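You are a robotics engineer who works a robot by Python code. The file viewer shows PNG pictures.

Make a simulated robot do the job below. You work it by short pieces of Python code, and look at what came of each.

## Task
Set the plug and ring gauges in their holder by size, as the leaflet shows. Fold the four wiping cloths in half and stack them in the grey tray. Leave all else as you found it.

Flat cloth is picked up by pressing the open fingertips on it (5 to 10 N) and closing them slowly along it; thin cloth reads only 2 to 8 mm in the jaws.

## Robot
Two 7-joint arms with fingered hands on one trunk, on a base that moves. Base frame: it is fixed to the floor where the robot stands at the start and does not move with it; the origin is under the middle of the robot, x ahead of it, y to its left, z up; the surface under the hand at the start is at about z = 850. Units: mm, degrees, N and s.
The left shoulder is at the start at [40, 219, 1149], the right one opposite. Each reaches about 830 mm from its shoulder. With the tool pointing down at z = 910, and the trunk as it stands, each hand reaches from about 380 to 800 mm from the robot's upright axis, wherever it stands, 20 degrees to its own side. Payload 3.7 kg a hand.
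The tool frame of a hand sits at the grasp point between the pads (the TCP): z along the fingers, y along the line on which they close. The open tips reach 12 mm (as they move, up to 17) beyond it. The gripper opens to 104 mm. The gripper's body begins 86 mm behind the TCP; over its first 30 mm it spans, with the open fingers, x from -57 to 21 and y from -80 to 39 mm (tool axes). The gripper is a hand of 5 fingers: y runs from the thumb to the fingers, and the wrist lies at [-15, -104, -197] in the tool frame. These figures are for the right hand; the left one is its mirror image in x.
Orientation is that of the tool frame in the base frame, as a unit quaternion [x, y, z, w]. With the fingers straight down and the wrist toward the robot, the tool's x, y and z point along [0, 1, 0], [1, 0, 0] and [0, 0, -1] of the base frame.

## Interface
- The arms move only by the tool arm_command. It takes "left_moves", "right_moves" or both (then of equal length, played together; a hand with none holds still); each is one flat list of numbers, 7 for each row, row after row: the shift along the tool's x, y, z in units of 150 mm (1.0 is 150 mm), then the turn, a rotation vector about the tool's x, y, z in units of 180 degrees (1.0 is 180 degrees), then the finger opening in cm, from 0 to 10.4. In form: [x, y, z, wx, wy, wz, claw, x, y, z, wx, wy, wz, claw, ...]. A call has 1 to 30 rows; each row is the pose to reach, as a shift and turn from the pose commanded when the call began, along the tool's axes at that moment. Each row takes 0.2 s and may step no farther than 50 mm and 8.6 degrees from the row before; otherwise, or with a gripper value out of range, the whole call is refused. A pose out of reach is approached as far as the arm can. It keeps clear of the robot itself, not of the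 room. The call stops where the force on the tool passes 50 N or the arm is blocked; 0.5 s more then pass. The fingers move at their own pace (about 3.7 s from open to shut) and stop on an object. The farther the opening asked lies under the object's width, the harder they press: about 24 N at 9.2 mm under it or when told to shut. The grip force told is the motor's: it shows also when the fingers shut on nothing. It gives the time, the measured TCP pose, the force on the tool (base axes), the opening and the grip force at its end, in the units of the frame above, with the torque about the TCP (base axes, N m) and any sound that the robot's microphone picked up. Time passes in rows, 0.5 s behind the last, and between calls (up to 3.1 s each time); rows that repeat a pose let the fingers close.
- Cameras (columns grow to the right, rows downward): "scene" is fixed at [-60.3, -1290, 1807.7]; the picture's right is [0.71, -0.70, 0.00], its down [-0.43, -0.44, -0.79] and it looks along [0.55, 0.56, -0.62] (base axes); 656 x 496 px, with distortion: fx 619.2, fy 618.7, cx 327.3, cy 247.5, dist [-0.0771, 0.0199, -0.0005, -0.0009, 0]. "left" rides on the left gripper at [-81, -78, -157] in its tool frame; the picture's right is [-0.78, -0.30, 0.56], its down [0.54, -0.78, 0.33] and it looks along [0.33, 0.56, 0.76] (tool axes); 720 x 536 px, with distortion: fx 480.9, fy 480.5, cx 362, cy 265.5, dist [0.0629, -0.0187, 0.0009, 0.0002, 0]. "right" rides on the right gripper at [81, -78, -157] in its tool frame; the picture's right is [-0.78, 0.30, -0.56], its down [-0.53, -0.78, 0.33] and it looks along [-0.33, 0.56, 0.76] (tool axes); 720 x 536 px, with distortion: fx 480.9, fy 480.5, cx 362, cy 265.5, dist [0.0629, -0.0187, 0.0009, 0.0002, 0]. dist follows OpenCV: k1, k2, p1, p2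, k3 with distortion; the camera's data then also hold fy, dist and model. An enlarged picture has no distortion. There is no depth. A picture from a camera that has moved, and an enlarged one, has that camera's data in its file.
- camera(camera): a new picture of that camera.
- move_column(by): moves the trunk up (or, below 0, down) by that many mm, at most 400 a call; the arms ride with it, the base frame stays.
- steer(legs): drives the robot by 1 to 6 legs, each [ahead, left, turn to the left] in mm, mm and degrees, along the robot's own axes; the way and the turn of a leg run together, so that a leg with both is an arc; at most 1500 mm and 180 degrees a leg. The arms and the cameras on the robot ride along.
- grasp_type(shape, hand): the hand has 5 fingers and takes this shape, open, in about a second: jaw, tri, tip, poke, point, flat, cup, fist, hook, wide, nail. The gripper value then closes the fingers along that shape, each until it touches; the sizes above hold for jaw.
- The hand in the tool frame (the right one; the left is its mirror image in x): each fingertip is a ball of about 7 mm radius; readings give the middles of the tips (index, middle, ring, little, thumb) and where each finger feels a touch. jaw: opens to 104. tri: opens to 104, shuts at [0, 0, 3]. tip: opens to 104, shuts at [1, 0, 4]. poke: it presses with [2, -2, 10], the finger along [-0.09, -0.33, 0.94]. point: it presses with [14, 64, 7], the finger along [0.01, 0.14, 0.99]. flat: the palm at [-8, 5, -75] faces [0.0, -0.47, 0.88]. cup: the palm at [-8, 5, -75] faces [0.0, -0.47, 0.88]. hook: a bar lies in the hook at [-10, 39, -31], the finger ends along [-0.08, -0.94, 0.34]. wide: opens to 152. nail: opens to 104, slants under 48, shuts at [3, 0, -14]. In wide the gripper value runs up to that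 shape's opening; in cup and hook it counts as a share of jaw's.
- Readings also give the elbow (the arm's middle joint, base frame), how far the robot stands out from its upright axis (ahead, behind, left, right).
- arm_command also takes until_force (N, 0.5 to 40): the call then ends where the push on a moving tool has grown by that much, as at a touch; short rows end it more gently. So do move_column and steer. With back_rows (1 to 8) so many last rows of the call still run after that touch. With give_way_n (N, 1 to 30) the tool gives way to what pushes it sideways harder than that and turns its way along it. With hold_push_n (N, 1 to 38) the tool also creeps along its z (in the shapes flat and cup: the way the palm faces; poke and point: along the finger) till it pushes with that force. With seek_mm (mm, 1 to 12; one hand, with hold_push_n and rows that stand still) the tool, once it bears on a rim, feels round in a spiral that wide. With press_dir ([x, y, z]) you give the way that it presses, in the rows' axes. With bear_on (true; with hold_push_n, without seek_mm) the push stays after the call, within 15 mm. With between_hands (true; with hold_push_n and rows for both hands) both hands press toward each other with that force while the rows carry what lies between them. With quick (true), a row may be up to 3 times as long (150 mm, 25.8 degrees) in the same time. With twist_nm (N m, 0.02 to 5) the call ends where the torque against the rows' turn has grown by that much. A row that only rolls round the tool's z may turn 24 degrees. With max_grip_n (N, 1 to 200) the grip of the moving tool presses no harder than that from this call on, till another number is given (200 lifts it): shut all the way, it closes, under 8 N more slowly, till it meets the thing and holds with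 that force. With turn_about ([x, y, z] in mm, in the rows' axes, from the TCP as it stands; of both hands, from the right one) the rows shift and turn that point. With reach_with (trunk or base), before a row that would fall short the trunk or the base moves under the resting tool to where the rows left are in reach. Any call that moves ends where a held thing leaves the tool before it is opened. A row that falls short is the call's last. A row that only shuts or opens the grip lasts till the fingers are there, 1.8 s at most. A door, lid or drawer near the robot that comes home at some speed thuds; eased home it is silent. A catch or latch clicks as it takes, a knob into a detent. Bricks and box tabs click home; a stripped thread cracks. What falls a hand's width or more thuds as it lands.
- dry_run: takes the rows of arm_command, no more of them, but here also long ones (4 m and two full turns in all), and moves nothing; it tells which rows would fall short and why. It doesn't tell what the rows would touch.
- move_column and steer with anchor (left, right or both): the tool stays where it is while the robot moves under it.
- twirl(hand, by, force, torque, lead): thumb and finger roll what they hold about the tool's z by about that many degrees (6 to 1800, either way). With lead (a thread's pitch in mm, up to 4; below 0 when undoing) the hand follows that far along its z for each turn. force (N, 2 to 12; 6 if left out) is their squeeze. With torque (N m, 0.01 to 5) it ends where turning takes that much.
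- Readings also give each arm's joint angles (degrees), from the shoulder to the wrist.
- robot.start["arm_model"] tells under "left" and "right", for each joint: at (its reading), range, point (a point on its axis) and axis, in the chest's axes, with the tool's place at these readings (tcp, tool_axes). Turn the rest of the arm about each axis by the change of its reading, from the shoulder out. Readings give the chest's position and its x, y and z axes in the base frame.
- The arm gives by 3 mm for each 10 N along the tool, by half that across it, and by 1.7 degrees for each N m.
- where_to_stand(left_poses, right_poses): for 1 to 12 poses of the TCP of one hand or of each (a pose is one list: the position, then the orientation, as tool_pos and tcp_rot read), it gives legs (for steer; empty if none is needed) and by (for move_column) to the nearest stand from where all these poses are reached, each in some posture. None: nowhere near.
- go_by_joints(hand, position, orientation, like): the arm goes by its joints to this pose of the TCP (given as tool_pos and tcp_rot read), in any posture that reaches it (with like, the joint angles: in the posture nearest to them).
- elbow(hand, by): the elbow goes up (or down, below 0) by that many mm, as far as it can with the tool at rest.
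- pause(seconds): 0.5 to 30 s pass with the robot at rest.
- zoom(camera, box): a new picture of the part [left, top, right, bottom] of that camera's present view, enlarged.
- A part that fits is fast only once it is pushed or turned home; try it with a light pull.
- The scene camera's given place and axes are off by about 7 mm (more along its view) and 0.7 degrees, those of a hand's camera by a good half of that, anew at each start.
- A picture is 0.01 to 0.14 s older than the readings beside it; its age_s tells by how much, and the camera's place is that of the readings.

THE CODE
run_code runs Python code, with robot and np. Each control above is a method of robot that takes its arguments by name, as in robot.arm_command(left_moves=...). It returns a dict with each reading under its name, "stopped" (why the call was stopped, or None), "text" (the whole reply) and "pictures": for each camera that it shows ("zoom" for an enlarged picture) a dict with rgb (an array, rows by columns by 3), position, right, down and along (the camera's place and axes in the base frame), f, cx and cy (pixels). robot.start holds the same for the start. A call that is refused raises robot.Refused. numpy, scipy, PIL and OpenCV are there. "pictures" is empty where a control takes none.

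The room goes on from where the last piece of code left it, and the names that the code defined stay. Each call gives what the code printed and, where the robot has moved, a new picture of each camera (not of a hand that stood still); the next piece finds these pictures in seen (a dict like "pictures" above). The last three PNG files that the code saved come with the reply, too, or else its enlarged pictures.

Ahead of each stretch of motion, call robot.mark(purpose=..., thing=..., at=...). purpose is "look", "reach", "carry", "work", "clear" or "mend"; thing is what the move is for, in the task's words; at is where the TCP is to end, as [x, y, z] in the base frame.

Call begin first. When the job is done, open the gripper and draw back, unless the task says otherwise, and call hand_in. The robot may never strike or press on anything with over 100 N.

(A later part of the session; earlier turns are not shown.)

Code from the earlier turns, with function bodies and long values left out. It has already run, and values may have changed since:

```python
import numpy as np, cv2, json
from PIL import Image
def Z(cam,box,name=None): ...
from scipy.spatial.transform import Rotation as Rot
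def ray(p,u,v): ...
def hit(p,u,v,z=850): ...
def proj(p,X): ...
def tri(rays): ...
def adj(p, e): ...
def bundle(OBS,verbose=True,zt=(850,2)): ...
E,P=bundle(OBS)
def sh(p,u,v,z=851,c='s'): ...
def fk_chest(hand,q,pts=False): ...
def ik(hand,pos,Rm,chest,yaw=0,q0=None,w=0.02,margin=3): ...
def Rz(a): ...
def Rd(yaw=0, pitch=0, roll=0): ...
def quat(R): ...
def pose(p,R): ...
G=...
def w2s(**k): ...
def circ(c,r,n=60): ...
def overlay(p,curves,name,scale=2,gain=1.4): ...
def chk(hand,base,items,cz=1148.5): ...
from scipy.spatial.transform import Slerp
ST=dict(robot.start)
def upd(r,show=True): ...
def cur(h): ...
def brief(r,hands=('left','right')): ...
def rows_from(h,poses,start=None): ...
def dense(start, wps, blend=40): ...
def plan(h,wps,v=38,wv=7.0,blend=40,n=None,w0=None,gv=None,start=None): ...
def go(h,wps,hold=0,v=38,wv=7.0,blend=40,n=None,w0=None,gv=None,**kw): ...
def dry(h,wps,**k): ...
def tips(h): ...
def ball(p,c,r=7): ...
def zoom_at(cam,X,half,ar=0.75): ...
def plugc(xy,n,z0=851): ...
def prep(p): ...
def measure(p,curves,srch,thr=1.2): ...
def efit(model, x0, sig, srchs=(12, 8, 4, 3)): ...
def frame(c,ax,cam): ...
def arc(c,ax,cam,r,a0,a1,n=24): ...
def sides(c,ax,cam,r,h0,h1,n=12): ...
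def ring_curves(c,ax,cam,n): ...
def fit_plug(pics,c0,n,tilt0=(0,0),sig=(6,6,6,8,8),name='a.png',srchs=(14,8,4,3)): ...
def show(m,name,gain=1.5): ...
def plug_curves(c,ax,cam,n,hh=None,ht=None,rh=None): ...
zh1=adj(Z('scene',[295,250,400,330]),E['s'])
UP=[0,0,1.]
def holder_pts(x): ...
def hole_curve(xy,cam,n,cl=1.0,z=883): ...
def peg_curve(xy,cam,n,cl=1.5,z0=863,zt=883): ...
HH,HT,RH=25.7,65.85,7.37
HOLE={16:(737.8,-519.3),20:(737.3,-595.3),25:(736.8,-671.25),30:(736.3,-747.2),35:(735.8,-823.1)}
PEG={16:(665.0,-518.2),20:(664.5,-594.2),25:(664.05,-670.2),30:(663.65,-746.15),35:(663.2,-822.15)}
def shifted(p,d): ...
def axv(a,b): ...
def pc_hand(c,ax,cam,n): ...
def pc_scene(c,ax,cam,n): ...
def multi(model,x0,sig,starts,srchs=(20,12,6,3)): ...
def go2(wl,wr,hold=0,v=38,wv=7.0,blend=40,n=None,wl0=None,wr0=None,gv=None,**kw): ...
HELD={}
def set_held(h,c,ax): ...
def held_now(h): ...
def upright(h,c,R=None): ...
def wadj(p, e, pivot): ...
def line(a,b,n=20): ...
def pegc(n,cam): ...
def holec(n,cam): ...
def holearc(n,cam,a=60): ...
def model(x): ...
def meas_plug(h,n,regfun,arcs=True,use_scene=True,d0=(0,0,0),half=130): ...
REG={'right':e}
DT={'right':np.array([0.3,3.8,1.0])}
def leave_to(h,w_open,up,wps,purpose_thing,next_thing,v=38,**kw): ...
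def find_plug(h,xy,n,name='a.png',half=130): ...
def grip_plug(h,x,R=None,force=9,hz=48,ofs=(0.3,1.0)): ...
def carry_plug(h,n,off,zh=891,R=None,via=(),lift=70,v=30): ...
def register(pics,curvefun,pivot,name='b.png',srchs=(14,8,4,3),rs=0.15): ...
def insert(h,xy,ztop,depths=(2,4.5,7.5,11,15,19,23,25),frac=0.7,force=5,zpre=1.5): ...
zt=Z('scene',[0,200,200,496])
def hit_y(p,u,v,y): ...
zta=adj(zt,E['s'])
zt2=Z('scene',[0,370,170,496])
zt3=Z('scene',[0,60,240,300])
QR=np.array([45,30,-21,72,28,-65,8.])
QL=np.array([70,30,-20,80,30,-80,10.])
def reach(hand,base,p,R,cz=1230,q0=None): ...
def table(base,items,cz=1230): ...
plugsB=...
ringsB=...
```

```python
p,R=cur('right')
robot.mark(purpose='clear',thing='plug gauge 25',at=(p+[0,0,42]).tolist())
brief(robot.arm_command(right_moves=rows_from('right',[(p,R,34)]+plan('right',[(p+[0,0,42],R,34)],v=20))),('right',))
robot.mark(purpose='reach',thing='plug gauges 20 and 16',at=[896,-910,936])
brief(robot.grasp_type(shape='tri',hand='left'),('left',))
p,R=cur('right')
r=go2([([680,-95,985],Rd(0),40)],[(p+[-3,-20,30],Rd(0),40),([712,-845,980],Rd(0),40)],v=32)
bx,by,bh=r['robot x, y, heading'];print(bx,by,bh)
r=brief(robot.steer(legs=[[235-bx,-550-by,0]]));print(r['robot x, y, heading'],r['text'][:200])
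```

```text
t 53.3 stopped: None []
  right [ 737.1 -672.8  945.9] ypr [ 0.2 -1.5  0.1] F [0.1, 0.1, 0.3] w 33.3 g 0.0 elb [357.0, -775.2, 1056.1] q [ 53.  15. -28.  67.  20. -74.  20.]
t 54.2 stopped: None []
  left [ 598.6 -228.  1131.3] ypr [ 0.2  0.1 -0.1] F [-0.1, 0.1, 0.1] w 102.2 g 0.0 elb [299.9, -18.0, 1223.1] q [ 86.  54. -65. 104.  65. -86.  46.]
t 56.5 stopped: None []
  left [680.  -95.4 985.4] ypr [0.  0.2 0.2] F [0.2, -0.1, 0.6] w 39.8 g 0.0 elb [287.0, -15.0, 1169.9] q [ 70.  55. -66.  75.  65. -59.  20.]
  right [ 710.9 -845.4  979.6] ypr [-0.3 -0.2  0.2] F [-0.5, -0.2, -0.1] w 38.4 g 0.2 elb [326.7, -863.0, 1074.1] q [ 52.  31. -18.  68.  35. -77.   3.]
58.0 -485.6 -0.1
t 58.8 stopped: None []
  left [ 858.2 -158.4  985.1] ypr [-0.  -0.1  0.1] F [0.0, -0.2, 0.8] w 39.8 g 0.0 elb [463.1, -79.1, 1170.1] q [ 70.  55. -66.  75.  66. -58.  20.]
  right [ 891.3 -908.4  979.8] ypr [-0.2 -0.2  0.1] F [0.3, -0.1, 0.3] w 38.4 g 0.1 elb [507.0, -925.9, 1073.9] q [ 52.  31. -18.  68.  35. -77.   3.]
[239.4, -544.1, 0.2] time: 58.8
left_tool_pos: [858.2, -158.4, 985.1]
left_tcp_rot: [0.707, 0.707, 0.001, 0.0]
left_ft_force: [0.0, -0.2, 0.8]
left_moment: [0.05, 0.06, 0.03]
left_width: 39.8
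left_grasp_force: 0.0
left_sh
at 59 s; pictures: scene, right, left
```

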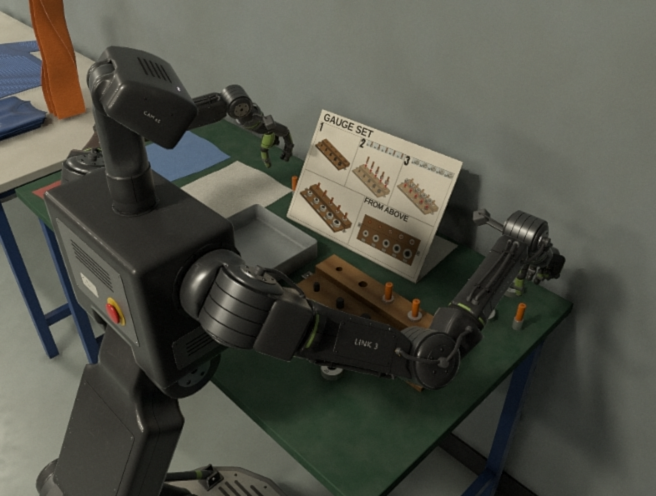

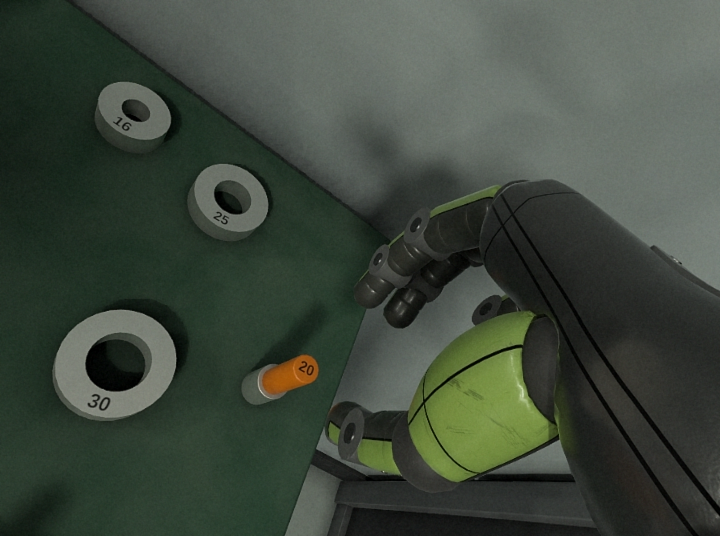

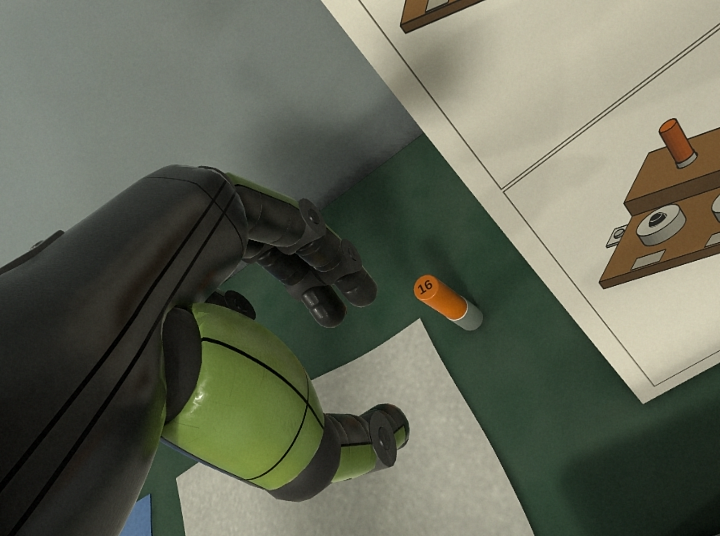

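```python
DT['left']=np.zeros(3)
xr=find_plug('right',np.array(G['p20'])+[4,-2],20,'a.png',half=100)
xl=find_plug('left',np.array(G['p16']),16,'b.png',half=100)
ims=[]
for h in('left','right'):
    a=adj(zoom_at(h,cur(h)[0],120),E[h[0]]);T=tips(h)+cur(h)[1]@DT[h]
    ims.append((a,[ball(a,T[i],6.5) for i in(0,1,4)]));print(ST[h+'_fingertips'])
show(ims,'c.png',gain=2)
```

```text
score 82
plug at [ 902.4 -907.9  849.7] in tool [  0.1   6.7 129.1]
score 51
plug at [ 905.5 -177.4  852.1] in tool [-19.2  47.1 133.1]
[[-8.6, 27.3, 4.1], [8.9, 26.8, 4.1], [24.8, -6.8, -55.0], [35.5, -7.7, -61.9], [-0.3, -27.8, 3.1]]
[[9.1, 27.0, 4.2], [-7.4, 26.5, 4.8], [-25.4, -7.5, -54.8], [-36.0, -8.1, -61.7], [-0.3, -27.7, 2.5]]
at 59 s; pictures: a.png, b.png, c.png
```

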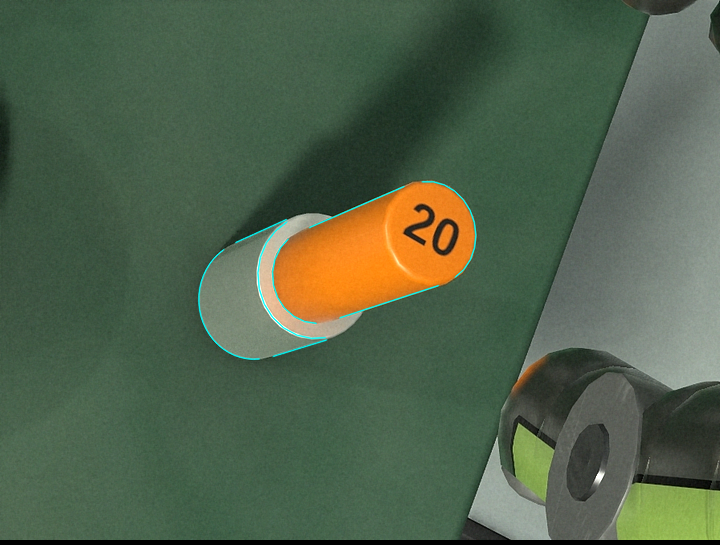

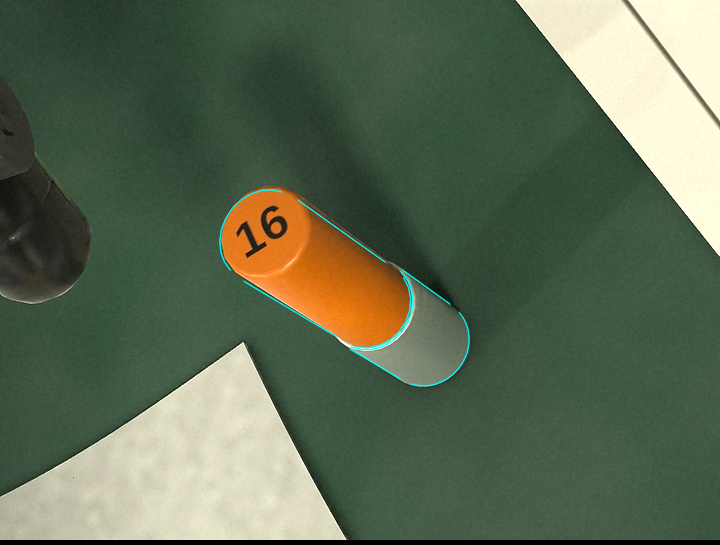

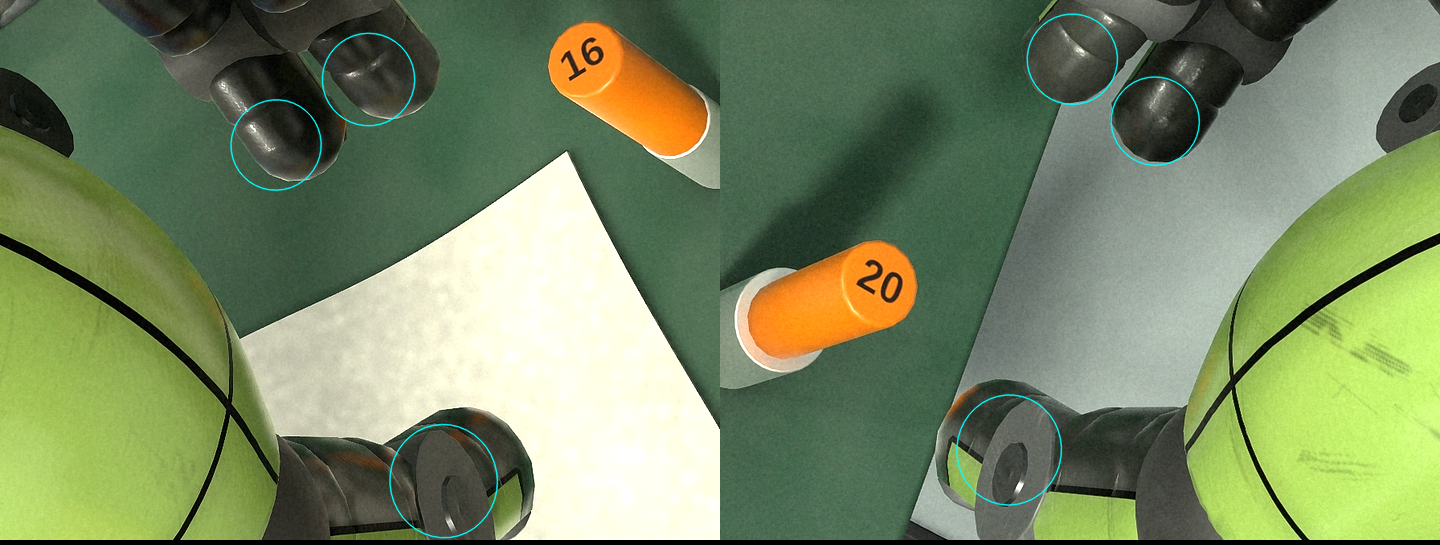

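```python
DT['left']=np.array([-2.7,0,1.2])
def gpose(h,x,R,hz=48,ofs=(0.3,0.3)):
    sx=1 if h=='right' else -1
    return np.array(x[:3])+[0,0,hz]-R@np.array([DT[h][0]+sx*ofs[0],DT[h][1]+ofs[1],0])
tl=gpose('left',xl,Rd(0),86);tr=gpose('right',xr,Rd(0),86)
r=go2([(tl+[-6,4,25],Rd(0),40),(tl,Rd(0),40)],[(tr+[0,0,20],Rd(0),40),(tr,Rd(0),40)],v=22)
xr=find_plug('right',xr[:2],20,'a.png',half=100)
p=adj(zoom_at('left',[*xl[:2],890],100),E['l']);prep(p)
def model(x): return [(p,plug_curves(x[:3],UP,p['position'],16,rh=x[3]))]
xl=multi(model,[*xl,7.2],[6,6,3,.5],[np.zeros(4),[2,0,-2,0],[-2,0,2,0],[0,2,-2,0]]);show(model(xl),'b.png');print(np.round(xl,2).tolist())
sa=zoom_at('scene',cur('left')[0],55)
```

```text
t 60.4 stopped: None []
  left [ 905.4 -174.   938.3] ypr [0.  0.  0.2] F [-0.2, -0.2, 0.4] w 39.8 g 0.0 elb [505.9, -123.0, 1149.1] q [ 69.  44. -67.  58.  64. -53.  14.]
  right [ 897.8 -908.6  935.6] ypr [-0.2 -0.1  0.1] F [-0.2, -0.2, 0.1] w 38.4 g 0.1 elb [505.0, -917.9, 1063.2] q [ 50.  30. -18.  63.  34. -70.   1.]
score 81
plug at [ 902.6 -907.9  849. ] in tool [ 0.3  0.9 85.7]
score 44
[905.31, -177.67, 851.1, 7.55]
at 60 s; pictures: scene, right, left, a.png, b.png
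```

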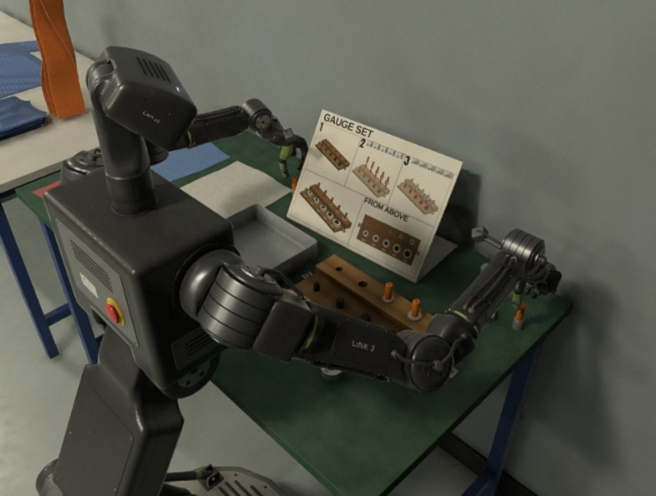

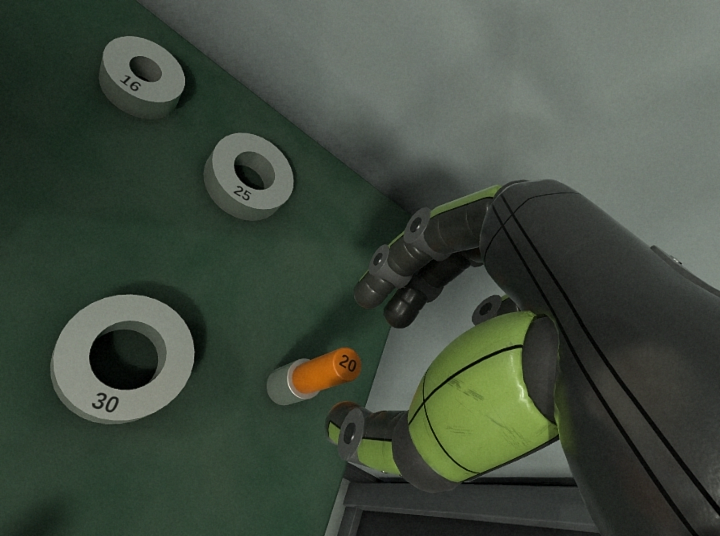

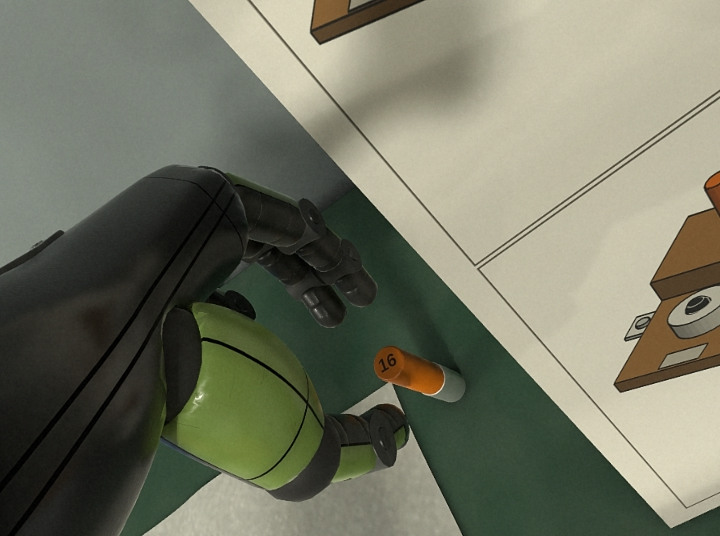

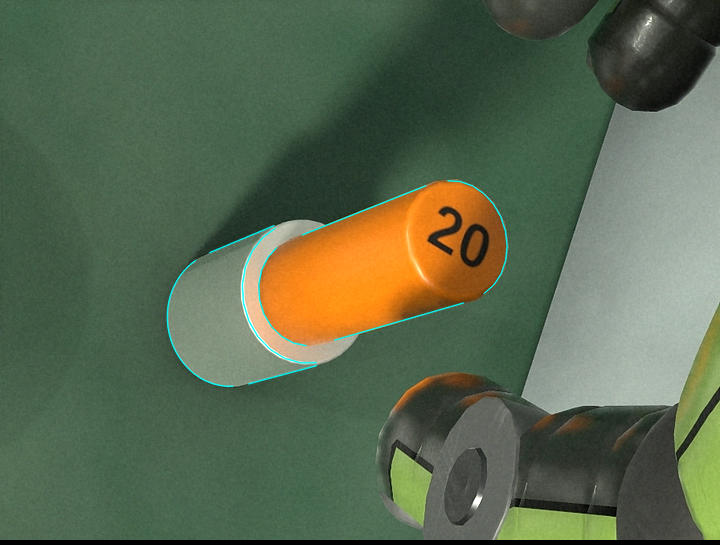

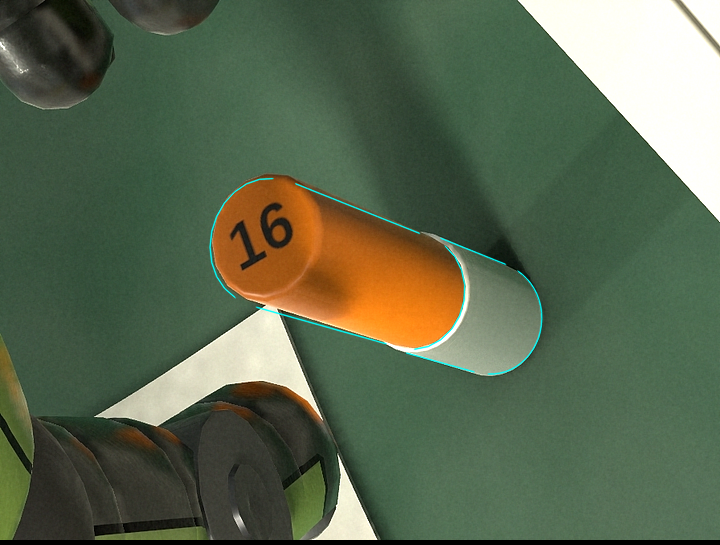

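```python
xl=np.array([905.7,-177.7,851.1])
PS={}
for h,x in(('left',xl),('right',xr)):
    t=gpose(h,x,Rd(0),48);PS[h]=plan(h,[(t+[0,0,20],Rd(0),32),(t,Rd(0),27)],v=15,w0=40,n=5)+[(t,Rd(0),0)]*2
r=brief(robot.arm_command(left_moves=rows_from('left',PS['left']),right_moves=rows_from('right',PS['right']),max_grip_n=8))
for h,x in(('left',xl),('right',xr)):
    print(ST[h+'_fingertips'],r.get(h+'_touch'));set_held(h,x[:3],UP)
```

```text
t 63.6 stopped: None []
  left [ 904.7 -174.7  898.5] ypr [0.  0.  0.2] F [-0.7, -0.1, -0.1] w 5.6 g 7.2 elb [506.1, -131.2, 1132.1] q [ 65.  42. -66.  54.  64. -48.  13.]
  right [ 898.7 -908.2  897.2] ypr [-0.  -0.1  0.1] F [0.1, -0.1, 0.4] w 5.6 g 5.9 elb [499.9, -911.9, 1052.0] q [ 47.  28. -18.  59.  33. -65.  -0.]
[[-8.7, 7.9, 5.1], [9.5, 9.9, 4.0], [24.4, -7.4, -62.7], [35.5, -8.2, -68.6], [-0.4, -12.4, 3.8]] [[-5.3, 5.7, 4.3], [4.1, 5.5, 4.4], None, None, [0.7, -6.6, 2.7]]
[[8.7, 8.2, 4.2], [-8.9, 9.5, 3.6], [-25.1, -7.5, -61.5], [-35.5, -7.5, -68.5], [0.5, -13.5, 2.6]] [[4.8, 5.0, 4.1], [-6.2, 7.4, 3.6], None, None, [-2.1, -6.4, 2.8]]
at 64 s; pictures: scene, right, left
```

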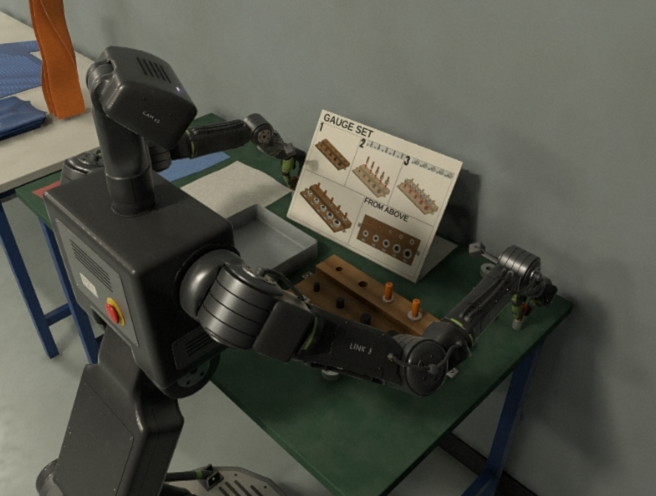

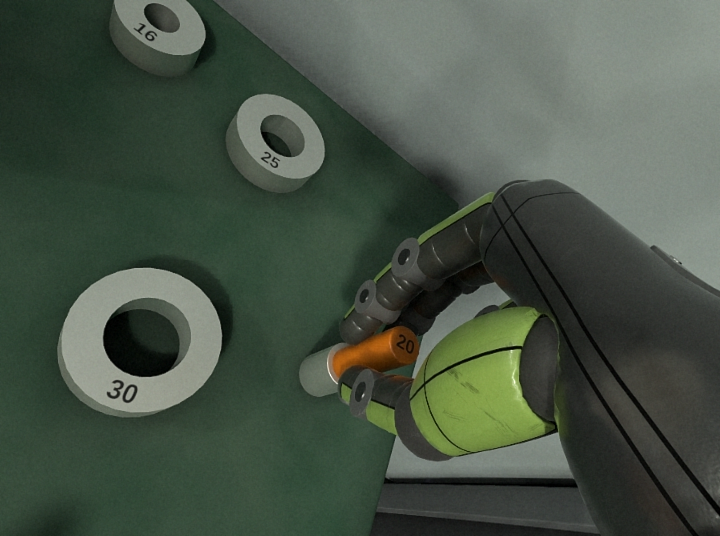

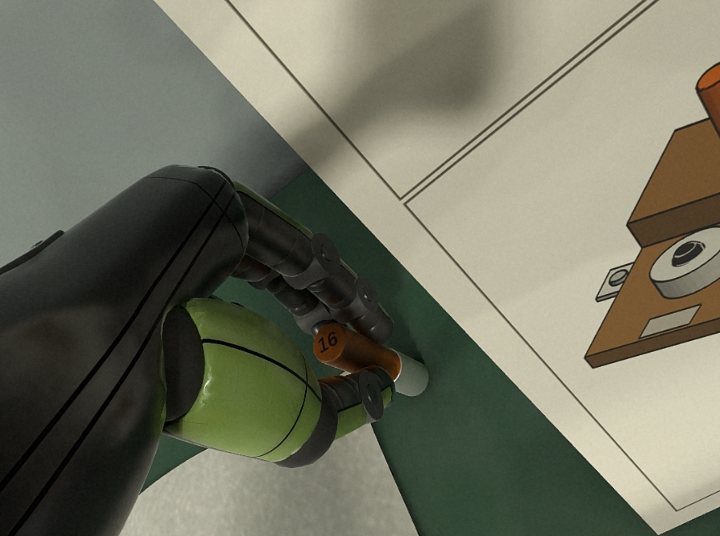

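```python
pr,Rr=cur('right');pl,Rl=cur('left')
pt,Rt=upright('right',np.array([*HOLE[20],891])+[5,0,-3],Rd(0))
robot.mark(purpose='carry',thing='plug gauges 20 and 16',at=(pt-[0,0,28]).tolist())
wr=[(pr+[0,0,100],Rr,0),([775,-780,1003],Rt,0),(pt+[0,0,62],Rt,0),(pt,Rt,0)]
wl=[(pl+[-5,3,85],Rl,0),([760,-190,990],Rd(0),0),([725,-290,990],Rd(0),0)]
dry('right',wr,v=30,blend=35)
r=go2(wl,wr,v=30,blend=35)
for h in('left','right'):print(ST[h+'_fingertips'],r.get(h+'_touch'))
sa=zoom_at('scene',[*HOLE[20],890],55)
```

```text
19 every row is in reach
right fingertips at the last pose, as now bent (base frame): [[745.0, -586.0, 932.0], [747.0, -604.0, 932.0], [730.0, -620.0, 998.0], [729.0, -631.0, 1004.0], [724.0, -596.0, 933.0]]
t 68.5 stopped: None []
  left [ 725.6 -289.8  991.4] ypr [-0.   0.2 -0.3] F [-0.1, -0.1, -0.4] w 4.8 g 8.2 elb [426.0, -55.1, 1169.1] q [ 66.  63. -68. 118.  50. -73.  56.]
  right [ 737.4 -595.3  935.7] ypr [0.2 0.  0. ] F [0.0, 0.1, -0.5] w 5.6 g 8.5 elb [492.0, -833.9, 1000.9] q [ 40.  15. -48. 107.  12. -98.  50.]
[[-9.7, 8.6, 5.6], [8.9, 9.3, 4.2], [24.8, -4.1, -66.0], [37.4, -5.2, -71.3], [-0.4, -12.4, 3.8]] [[-6.2, 4.9, 5.7], [5.2, 6.1, 4.2], None, None, [0.2, -7.5, 2.6]]
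[[8.7, 8.2, 4.2], [-8.9, 9.5, 3.6], [-25.3, -4.2, -65.8], [-36.3, -5.8, -70.7], [-0.3, -11.8, 2.6]] [[4.7, 5.1, 3.4], [-6.3, 6.0, 3.3], None, None, [-1.3, -7.4, 3.2]]
at 69 s; pictures: scene, right, left, 143_zoom.png
```

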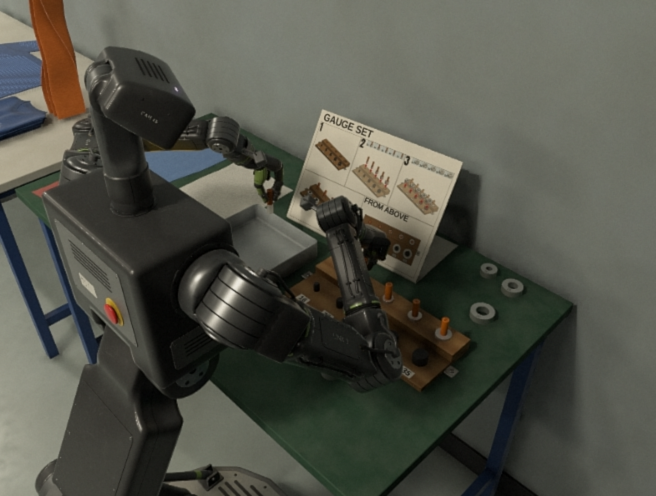

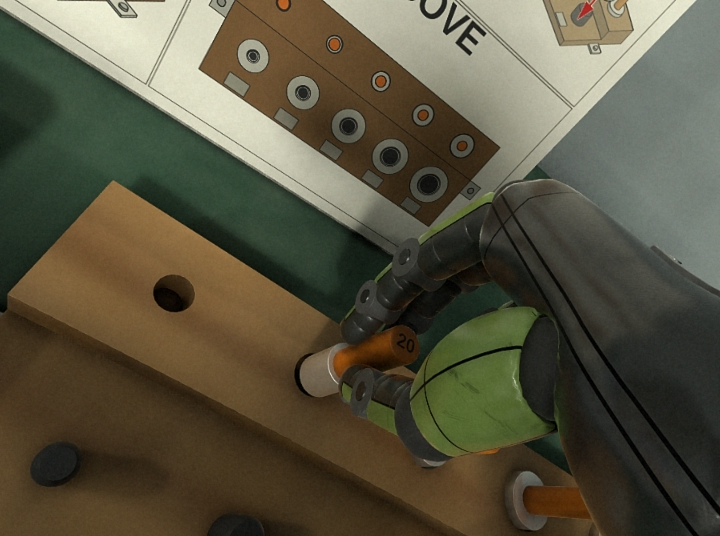

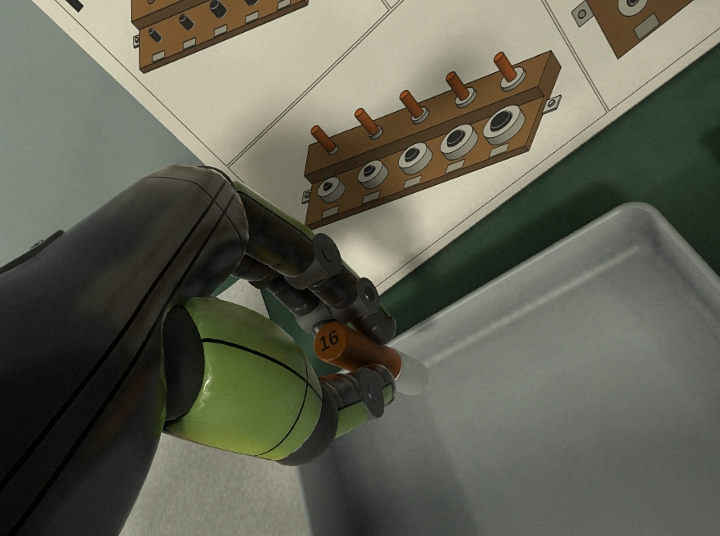

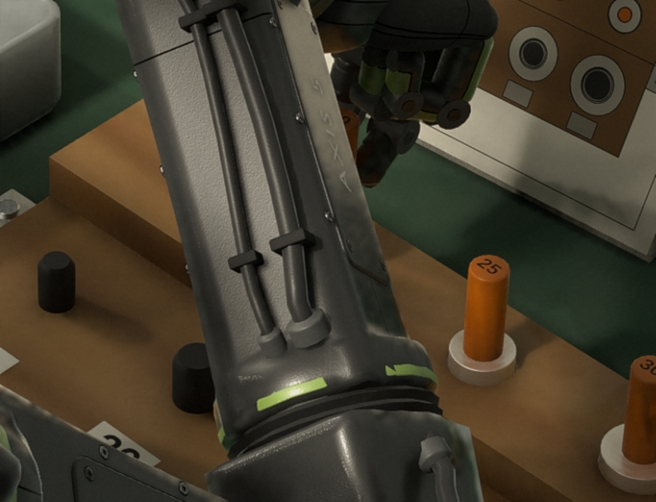

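```python
def meas_plug1(h,n,regfun,half=110,srchs=(14,8,4,3),arcs=True,starts=((0,0),)):
    c0,a0=held_now(h);e0=REG.get(h,np.zeros(6)).copy();e0[3:]=0
    piv=np.array([*HOLE[n],883.])
    rf=wadj(adj(robot.camera(camera=h)['pictures'][h],E[h[0]]),e0,piv);ra_=wadj(adj(zoom_at(h,c0+[0,0,15],half),E[h[0]]),e0,piv)
    e=register([rf],[regfun],piv,srchs=(20,12,6,3))
    if arcs:
        e=e+register([wadj(rf,e,piv),wadj(ra_,e,piv)],[regfun,lambda c:holearc(n,c,50)],piv,srchs=(6,4,3))
    REG[h]=e0+e
    rr_=wadj(ra_,e,piv);prep(rr_)
    def model(x): return [(rr_,pc_hand(x[:3],axv(x[3],x[4]),rr_['position'],n)+sides(x[:3],axv(x[3],x[4]),rr_['position'],RH,HH+1,HH+6,4))]
    t0=np.degrees(np.arctan(a0[:2]/a0[2]));c1=c0+REG[h][:3]
    x=multi(model,[*c1,*t0],[5,5,0.15,8,8],[np.zeros(5),[0,0,0,3,-3],[-2,0,0,3,3],[1,1,0,-3,0],[0,-1,0,3,0]])
    show(model(x),'a.png');print('plug',x,'offset',np.round(x[:2]-HOLE[n],2).tolist(),'expected',c1,'REG',REG[h])
    set_held(h,x[:3],axv(x[3],x[4]));return x
# holder's top edges from the scene camera (left end and back edge)
zq=zh1
def topedges(x):
    u=Rz(x[3])@np.array([1.,0,0]);v=Rz(x[3])@np.array([0,1.,0]);o=np.array([*HOLE[16],883.])
    BL=o+u*x[0]+v*x[1];ML=o-u*x[2]+v*x[1]
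    return BL,ML,u,v
def m_(x):
    BL,ML,u,v=topedges(x);return [(zq,[line(BL-v*3,BL-v*200),line(BL-u*3,ML+u*3,10),line(ML-v*3,ML-v*200)])]
TE=efit(m_,[31,47,32,-0.38],[3,3,3,.3]);print(np.round(TE,2).tolist());BL,ML,U_,V_=topedges(TE)
def edges(L=90): return [line(BL-V_*3,BL-V_*L),line(BL-U_*3,ML+U_*3,12),line(ML-V_*3,ML-V_*L)]
x=meas_plug1('right',20,lambda c:holec(16,c)+edges(100))
```

```text
fit n 50 inl 50 med 0.04
[30.88, 48.06, 31.98, -0.41]
  fit n 92 inl 92 med 0.19
  reg [-1.84, 0.27, -0.49, 0.01, 0.06, 0.06]
  fit n 112 inl 112 med 0.22
  reg [0.16, -0.02, 0.37, -0.06, 0.09, 0.16]
score 66
plug [ 734.7 -594.1  891.1    2.2   -0.7] offset [-2.64, 1.22] expected [ 734.6 -594.2  891.1] REG [-6.6  0.9  3.6 -0.1  0.1  0.2]
at 69 s; pictures: b.png, a.png
```

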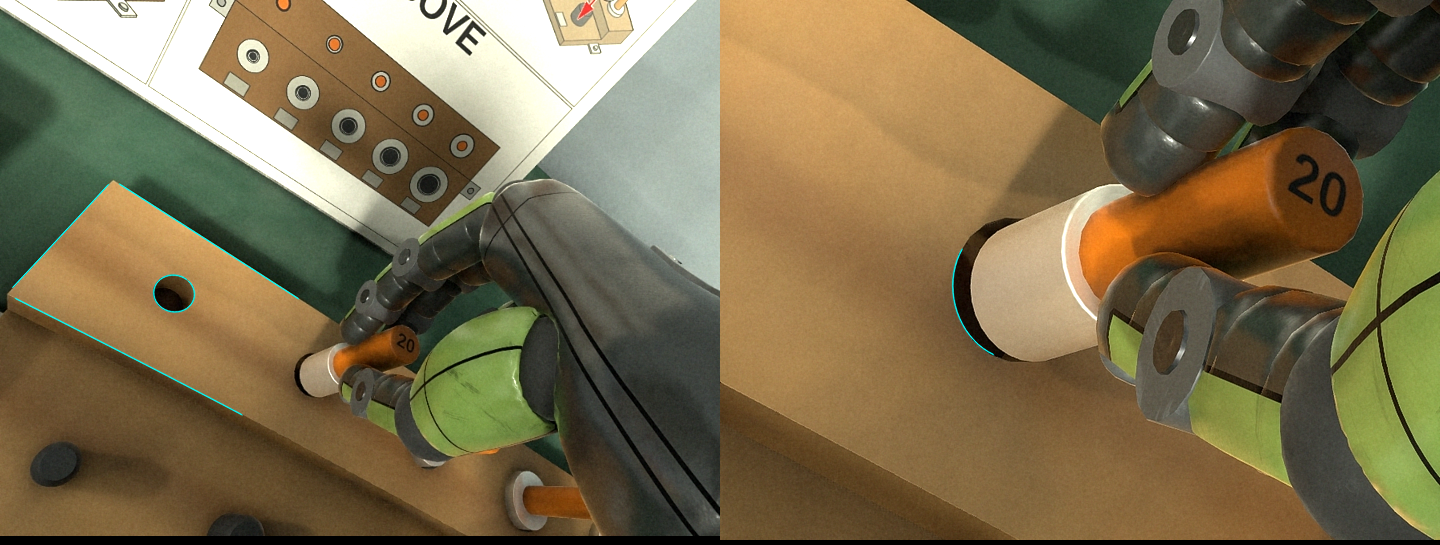

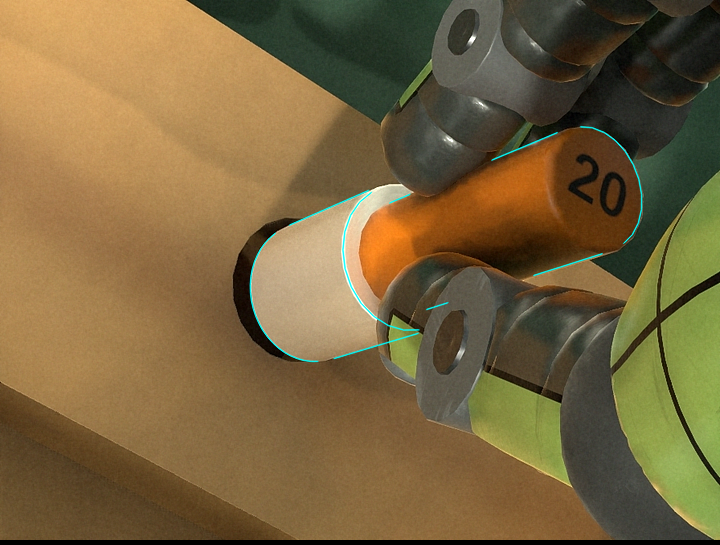

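```python
robot.mark(purpose='carry',thing='plug gauge 20',at=[738,-596.5,907])
sa=insert('right',HOLE[20],883)
```

```text
t 71.5 stopped: stopped in row 11 (right hand): the force on the tool changed by as much as was asked; the commanded pose now lies on the row's line, as far along as the tool got []
  right [ 738.7 -595.7  908.9] ypr [ 0.2 -1.5 -0.5] F [-0.2, 0.1, 0.5] w 6.2 g 7.3 elb [479.0, -838.0, 991.9] q [ 38.  16. -50. 106.   9. -93.  51.]
foot [ 737.1 -594.9  864.2] [[8.7, 8.2, 4.2], [-8.9, 9.5, 3.6], [-25.3, -4.2, -65.8], [-36.3, -5.8, -70.7], [-0.3, -11.8, 2.6]] [[4.6, 6.2, 4.5], [-5.9, 5.9, 3.6], None, None, [-0.6, -7.1, 3.5]]
at 72 s; pictures: scene, right, 150_zoom.png
```

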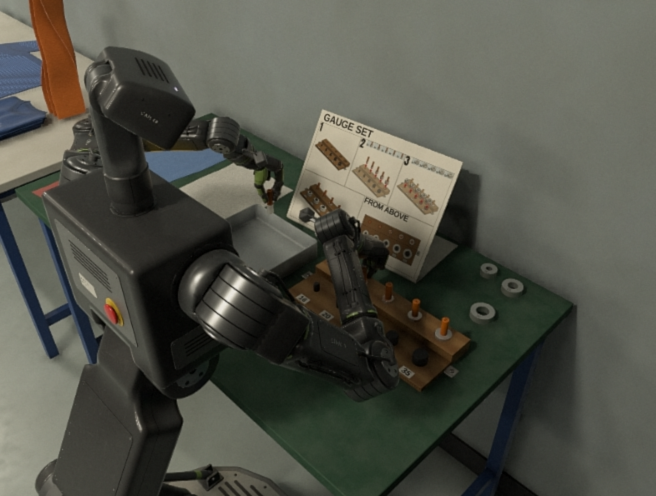

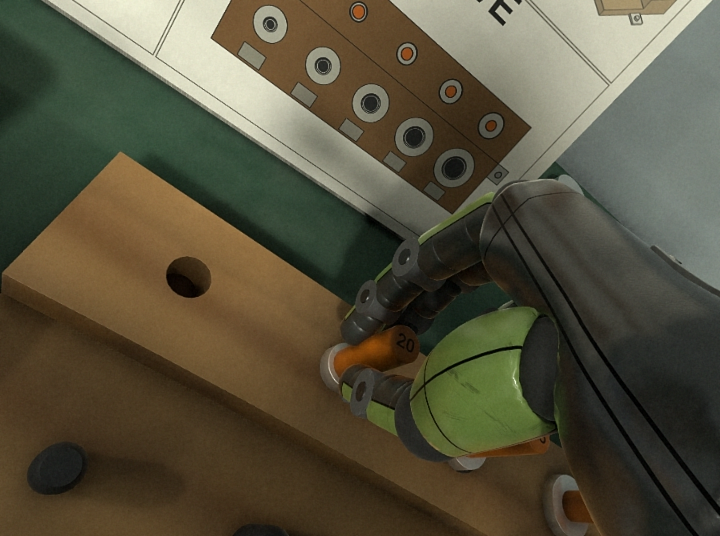

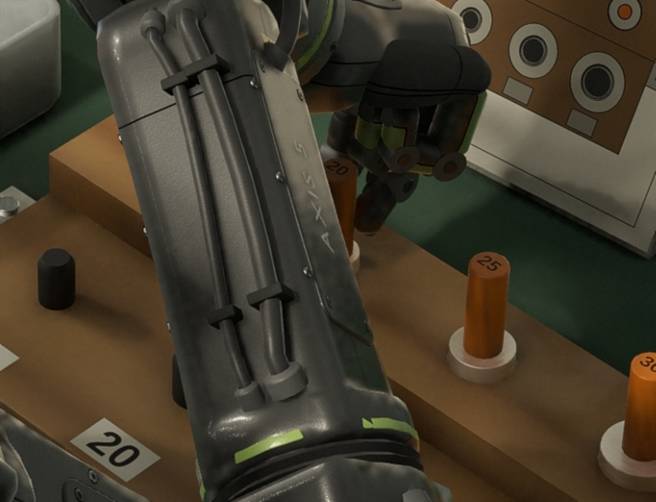

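```python
p,R=cur('right')
robot.mark(purpose='clear',thing='plug gauge 20',at=(p+[0,0,42]).tolist())
brief(robot.arm_command(right_moves=rows_from('right',[(p,R,34)]+plan('right',[(p+[0,0,42],R,34)],v=20))),('right',))
pt,Rt=upright('left',np.array([*HOLE[16],892])+[0,4,0],Rd(0))
robot.mark(purpose='carry',thing='plug gauge 16',at=(pt-[0,0,29]).tolist())
p,R=cur('right');pl,Rl=cur('left')
wr=[(p+[5,-25,30],R,40),([800,-790,980],Rd(15),72),([874,-834,960],Rd(20),72),([874,-834,905],Rd(20),72)]
wl=[(pl+[3,-20,0],Rl,0),(pt+[0,0,48],Rt,0),(pt,Rt,0)]
dry('right',wr,v=34);dry('left',wl,v=34)
a=plan('right',wr,v=34,w0=34);N=len(a);b=[(pl,Rl,0)]*2+plan('left',wl,n=N,blend=35);a+=[a[-1]]*2
r=brief(robot.arm_command(left_moves=rows_from('left',b),right_moves=rows_from('right',a)))
print(ST['left_fingertips'],r.get('left_touch'))
sa=zoom_at('scene',[*HOLE[16],890],55)
```

```text
t 74.0 stopped: None []
  right [ 738.9 -595.9  950.3] ypr [ 0.2 -1.5 -0.5] F [0.0, 0.1, -0.3] w 34.4 g 0.0 elb [495.0, -832.0, 1004.1] q [  41.   14.  -47.  108.   12. -100.   49.]
13 every row is in reach
right fingertips at the last pose, as now bent (base frame): [[893.0, -818.0, 902.0], [900.0, -835.0, 901.0], [876.0, -860.0, 960.0], [879.0, -871.0, 967.0], [851.0, -843.0, 902.0]]
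10 every row is in reach
left fingertips at the last pose, as now bent (base frame): [[745.0, -520.0, 934.0], [746.0, -503.0, 935.0], [733.0, -487.0, 1005.0], [731.0, -475.0, 1010.0], [724.0, -512.0, 936.0]]
t 78.2 stopped: None []
  left [ 736.8 -511.9  939.1] ypr [-0.  -0.1  0.1] F [0.0, -0.2, -0.2] w 4.5 g 7.9 elb [550.0, -215.0, 1110.0] q [ 66.  24. -78. 106.  33. -88.  76.]
  right [ 874.  -834.   905.4] ypr [20.1  0.1 -0.1] F [0.2, 0.1, -0.1] w 72.0 g 0.1 elb [492.0, -926.1, 1054.1] q [ 47.  32. -29.  69.  49. -66.  -9.]
[[-8.1, 8.8, 5.6], [8.9, 9.3, 4.2], [24.8, -4.1, -66.0], [37.4, -5.2, -71.3], [-0.4, -12.4, 3.8]] [[-4.5, 5.4, 5.1], [6.1, 6.8, 3.7], None, None, [1.6, -7.5, 3.0]]
at 78 s; pictures: scene, right, left, 157_zoom.png
```

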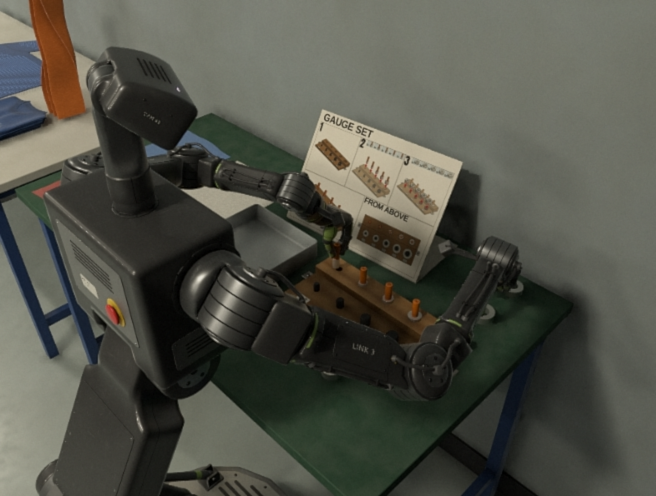

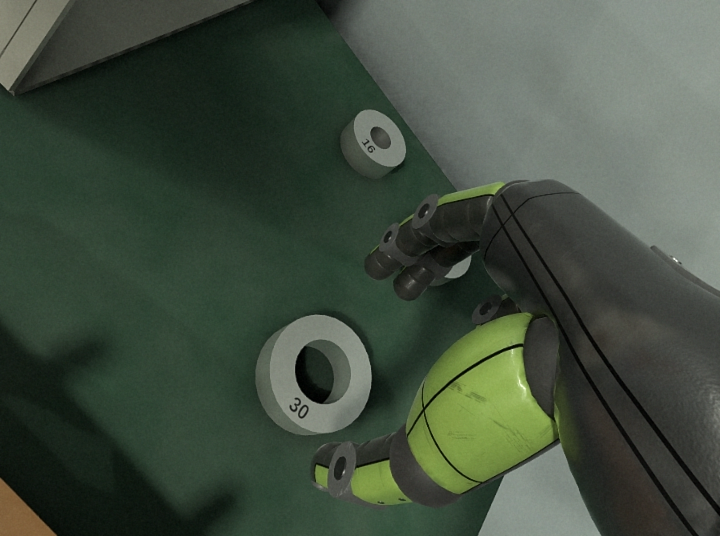

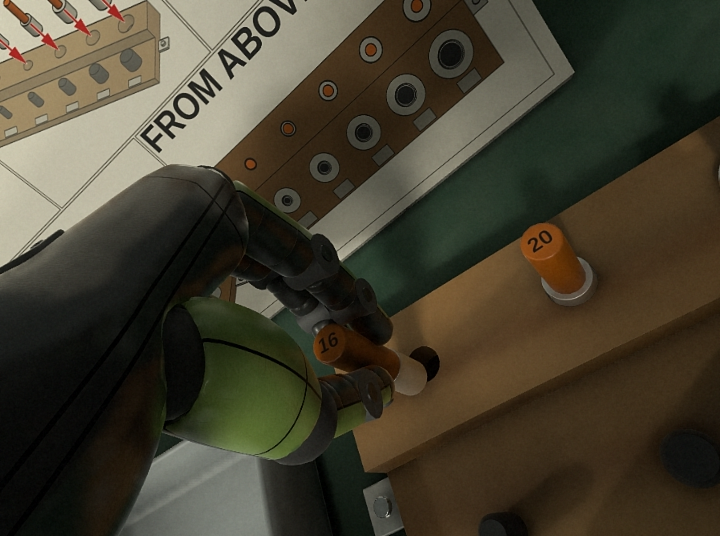

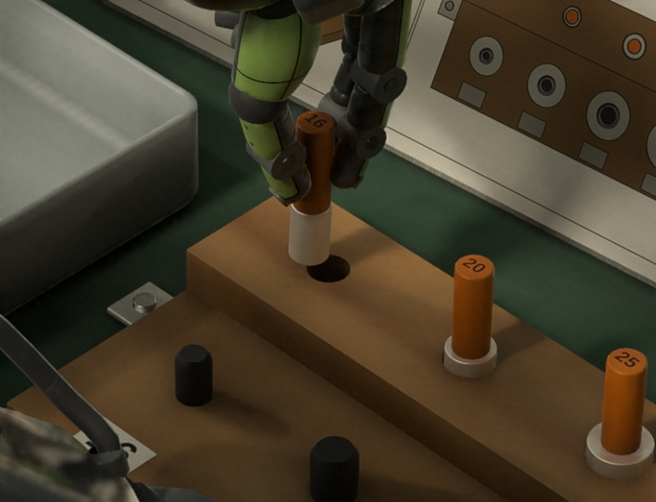

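```python
h='left';n=16;piv=np.array([*HOLE[16],883.])
c0,a0=held_now(h)
lf=adj(robot.camera(camera=h)['pictures'][h],E['l']);la=adj(zoom_at(h,c0+[0,0,15],110),E['l']);sa_=adj(sa,E['s'])
f_full=lambda c:[line(BL-V_*55,BL-V_*190),line(ML-U_*0+U_*3,ML+U_*14,5),line(ML-V_*3,ML-V_*165)]+plug_curves([*HOLE[20],863],UP,c,20)[3:6]
e=register([lf,la],[f_full,lambda c:holearc(16,c,85)],piv,srchs=(24,14,8,4,3),rs=0.3)
REG['left']=e;ll=wadj(la,e,piv);prep(ll);prep(sa_)
def model(x):
    ax=axv(x[3],x[4])
    return [(ll,pc_hand(x[:3],ax,ll['position'],n)),(sa_,plug_curves(x[:3],ax,sa_['position'],n))]
x=multi(model,[*(c0+e[:3]),2,0],[5,5,4,8,8],[np.zeros(5),[0,0,0,3,-3],[-2,0,0,3,3],[1,1,0,-3,0],[-2,2,0,0,0]])
show(model(x),'a.png');print(x,'offset',x[:2]-HOLE[16],c0+e[:3]);set_held('left',x[:3],axv(x[3],x[4]))
```

```text
fit n 97 inl 95 med 0.30
  reg [-4.43, -1.55, -0.5, -0.1, -0.36, -0.19]
score 118
[ 731.1 -514.8  891.8    1.6   -1.5] offset [-6.7  4.5] [ 733.4 -516.5  891.2]
at 78 s; pictures: b.png, a.png
```

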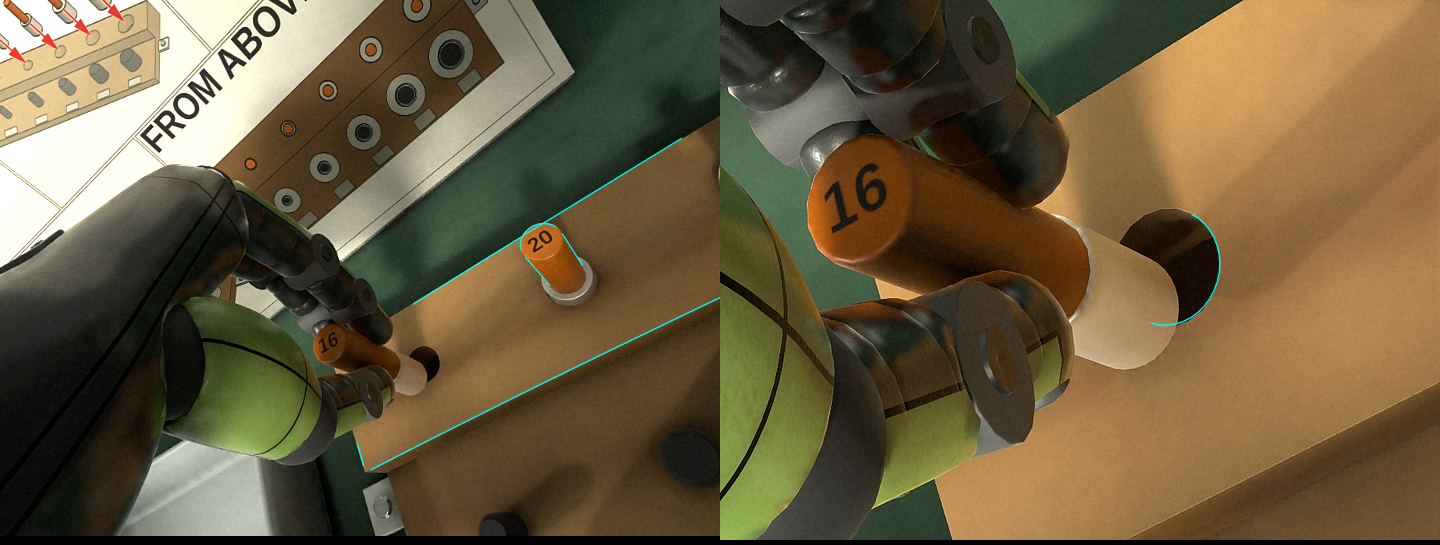

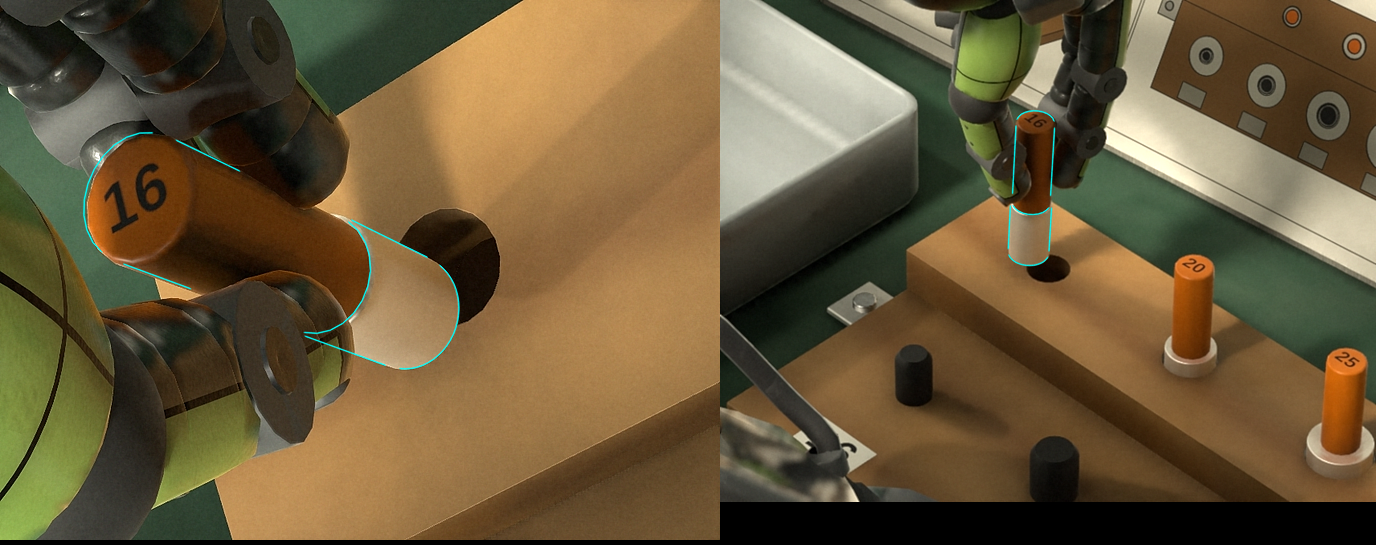

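```python
_,Rt=upright('left',[*HOLE[16],886]);Rm=Slerp([0,1],Rot.from_matrix([cur('left')[1],Rt]))(0.7).as_matrix()
pt=np.array([*HOLE[16],886])-Rm@HELD['left'][0]
r=go('left',[(pt,Rm,0)],v=6,wv=2)
c0,a0=held_now(h)
lf=wadj(adj(robot.camera(camera=h)['pictures'][h],E['l']),REG['left'],piv);la=wadj(adj(zoom_at(h,c0+[0,0,15],110),E['l']),REG['left'],piv);sa_=adj(zoom_at('scene',[*HOLE[16],890],55),E['s'])
e=register([lf],[f_full],piv,srchs=(6,4,3),rs=0.1)
ll=wadj(la,e,piv);prep(ll);prep(sa_)
x=multi(model,[*(c0+e[:3]),0,0],[5,5,4,8,8],[np.zeros(5),[0,0,0,3,-3],[1,1,0,-3,0]])
show([(p,c+holec(16,p['position'])) for p,c in model(x)],'a.png');print(x,'offset',np.round(x[:2]-HOLE[16],2).tolist(),c0+e[:3]);set_held('left',x[:3],axv(x[3],x[4]))
```

```text
t 79.2 stopped: None []
  left [ 742.7 -515.6  933.3] ypr [ 0.  -0.9 -0.7] F [-0.3, 0.0, -0.4] w 4.5 g 8.1 elb [549.0, -217.3, 1105.8] q [ 65.  24. -79. 105.  31. -86.  76.]
  fit n 80 inl 78 med 0.21
  reg [0.02, 0.05, -0.29, -0.08, -0.03, 0.04]
score 119
[ 737.3 -519.3  886.5    0.    -1.2] offset [-0.46, -0.04] [ 737.7 -519.1  885.7]
at 79 s; pictures: scene, left, b.png, a.png
```

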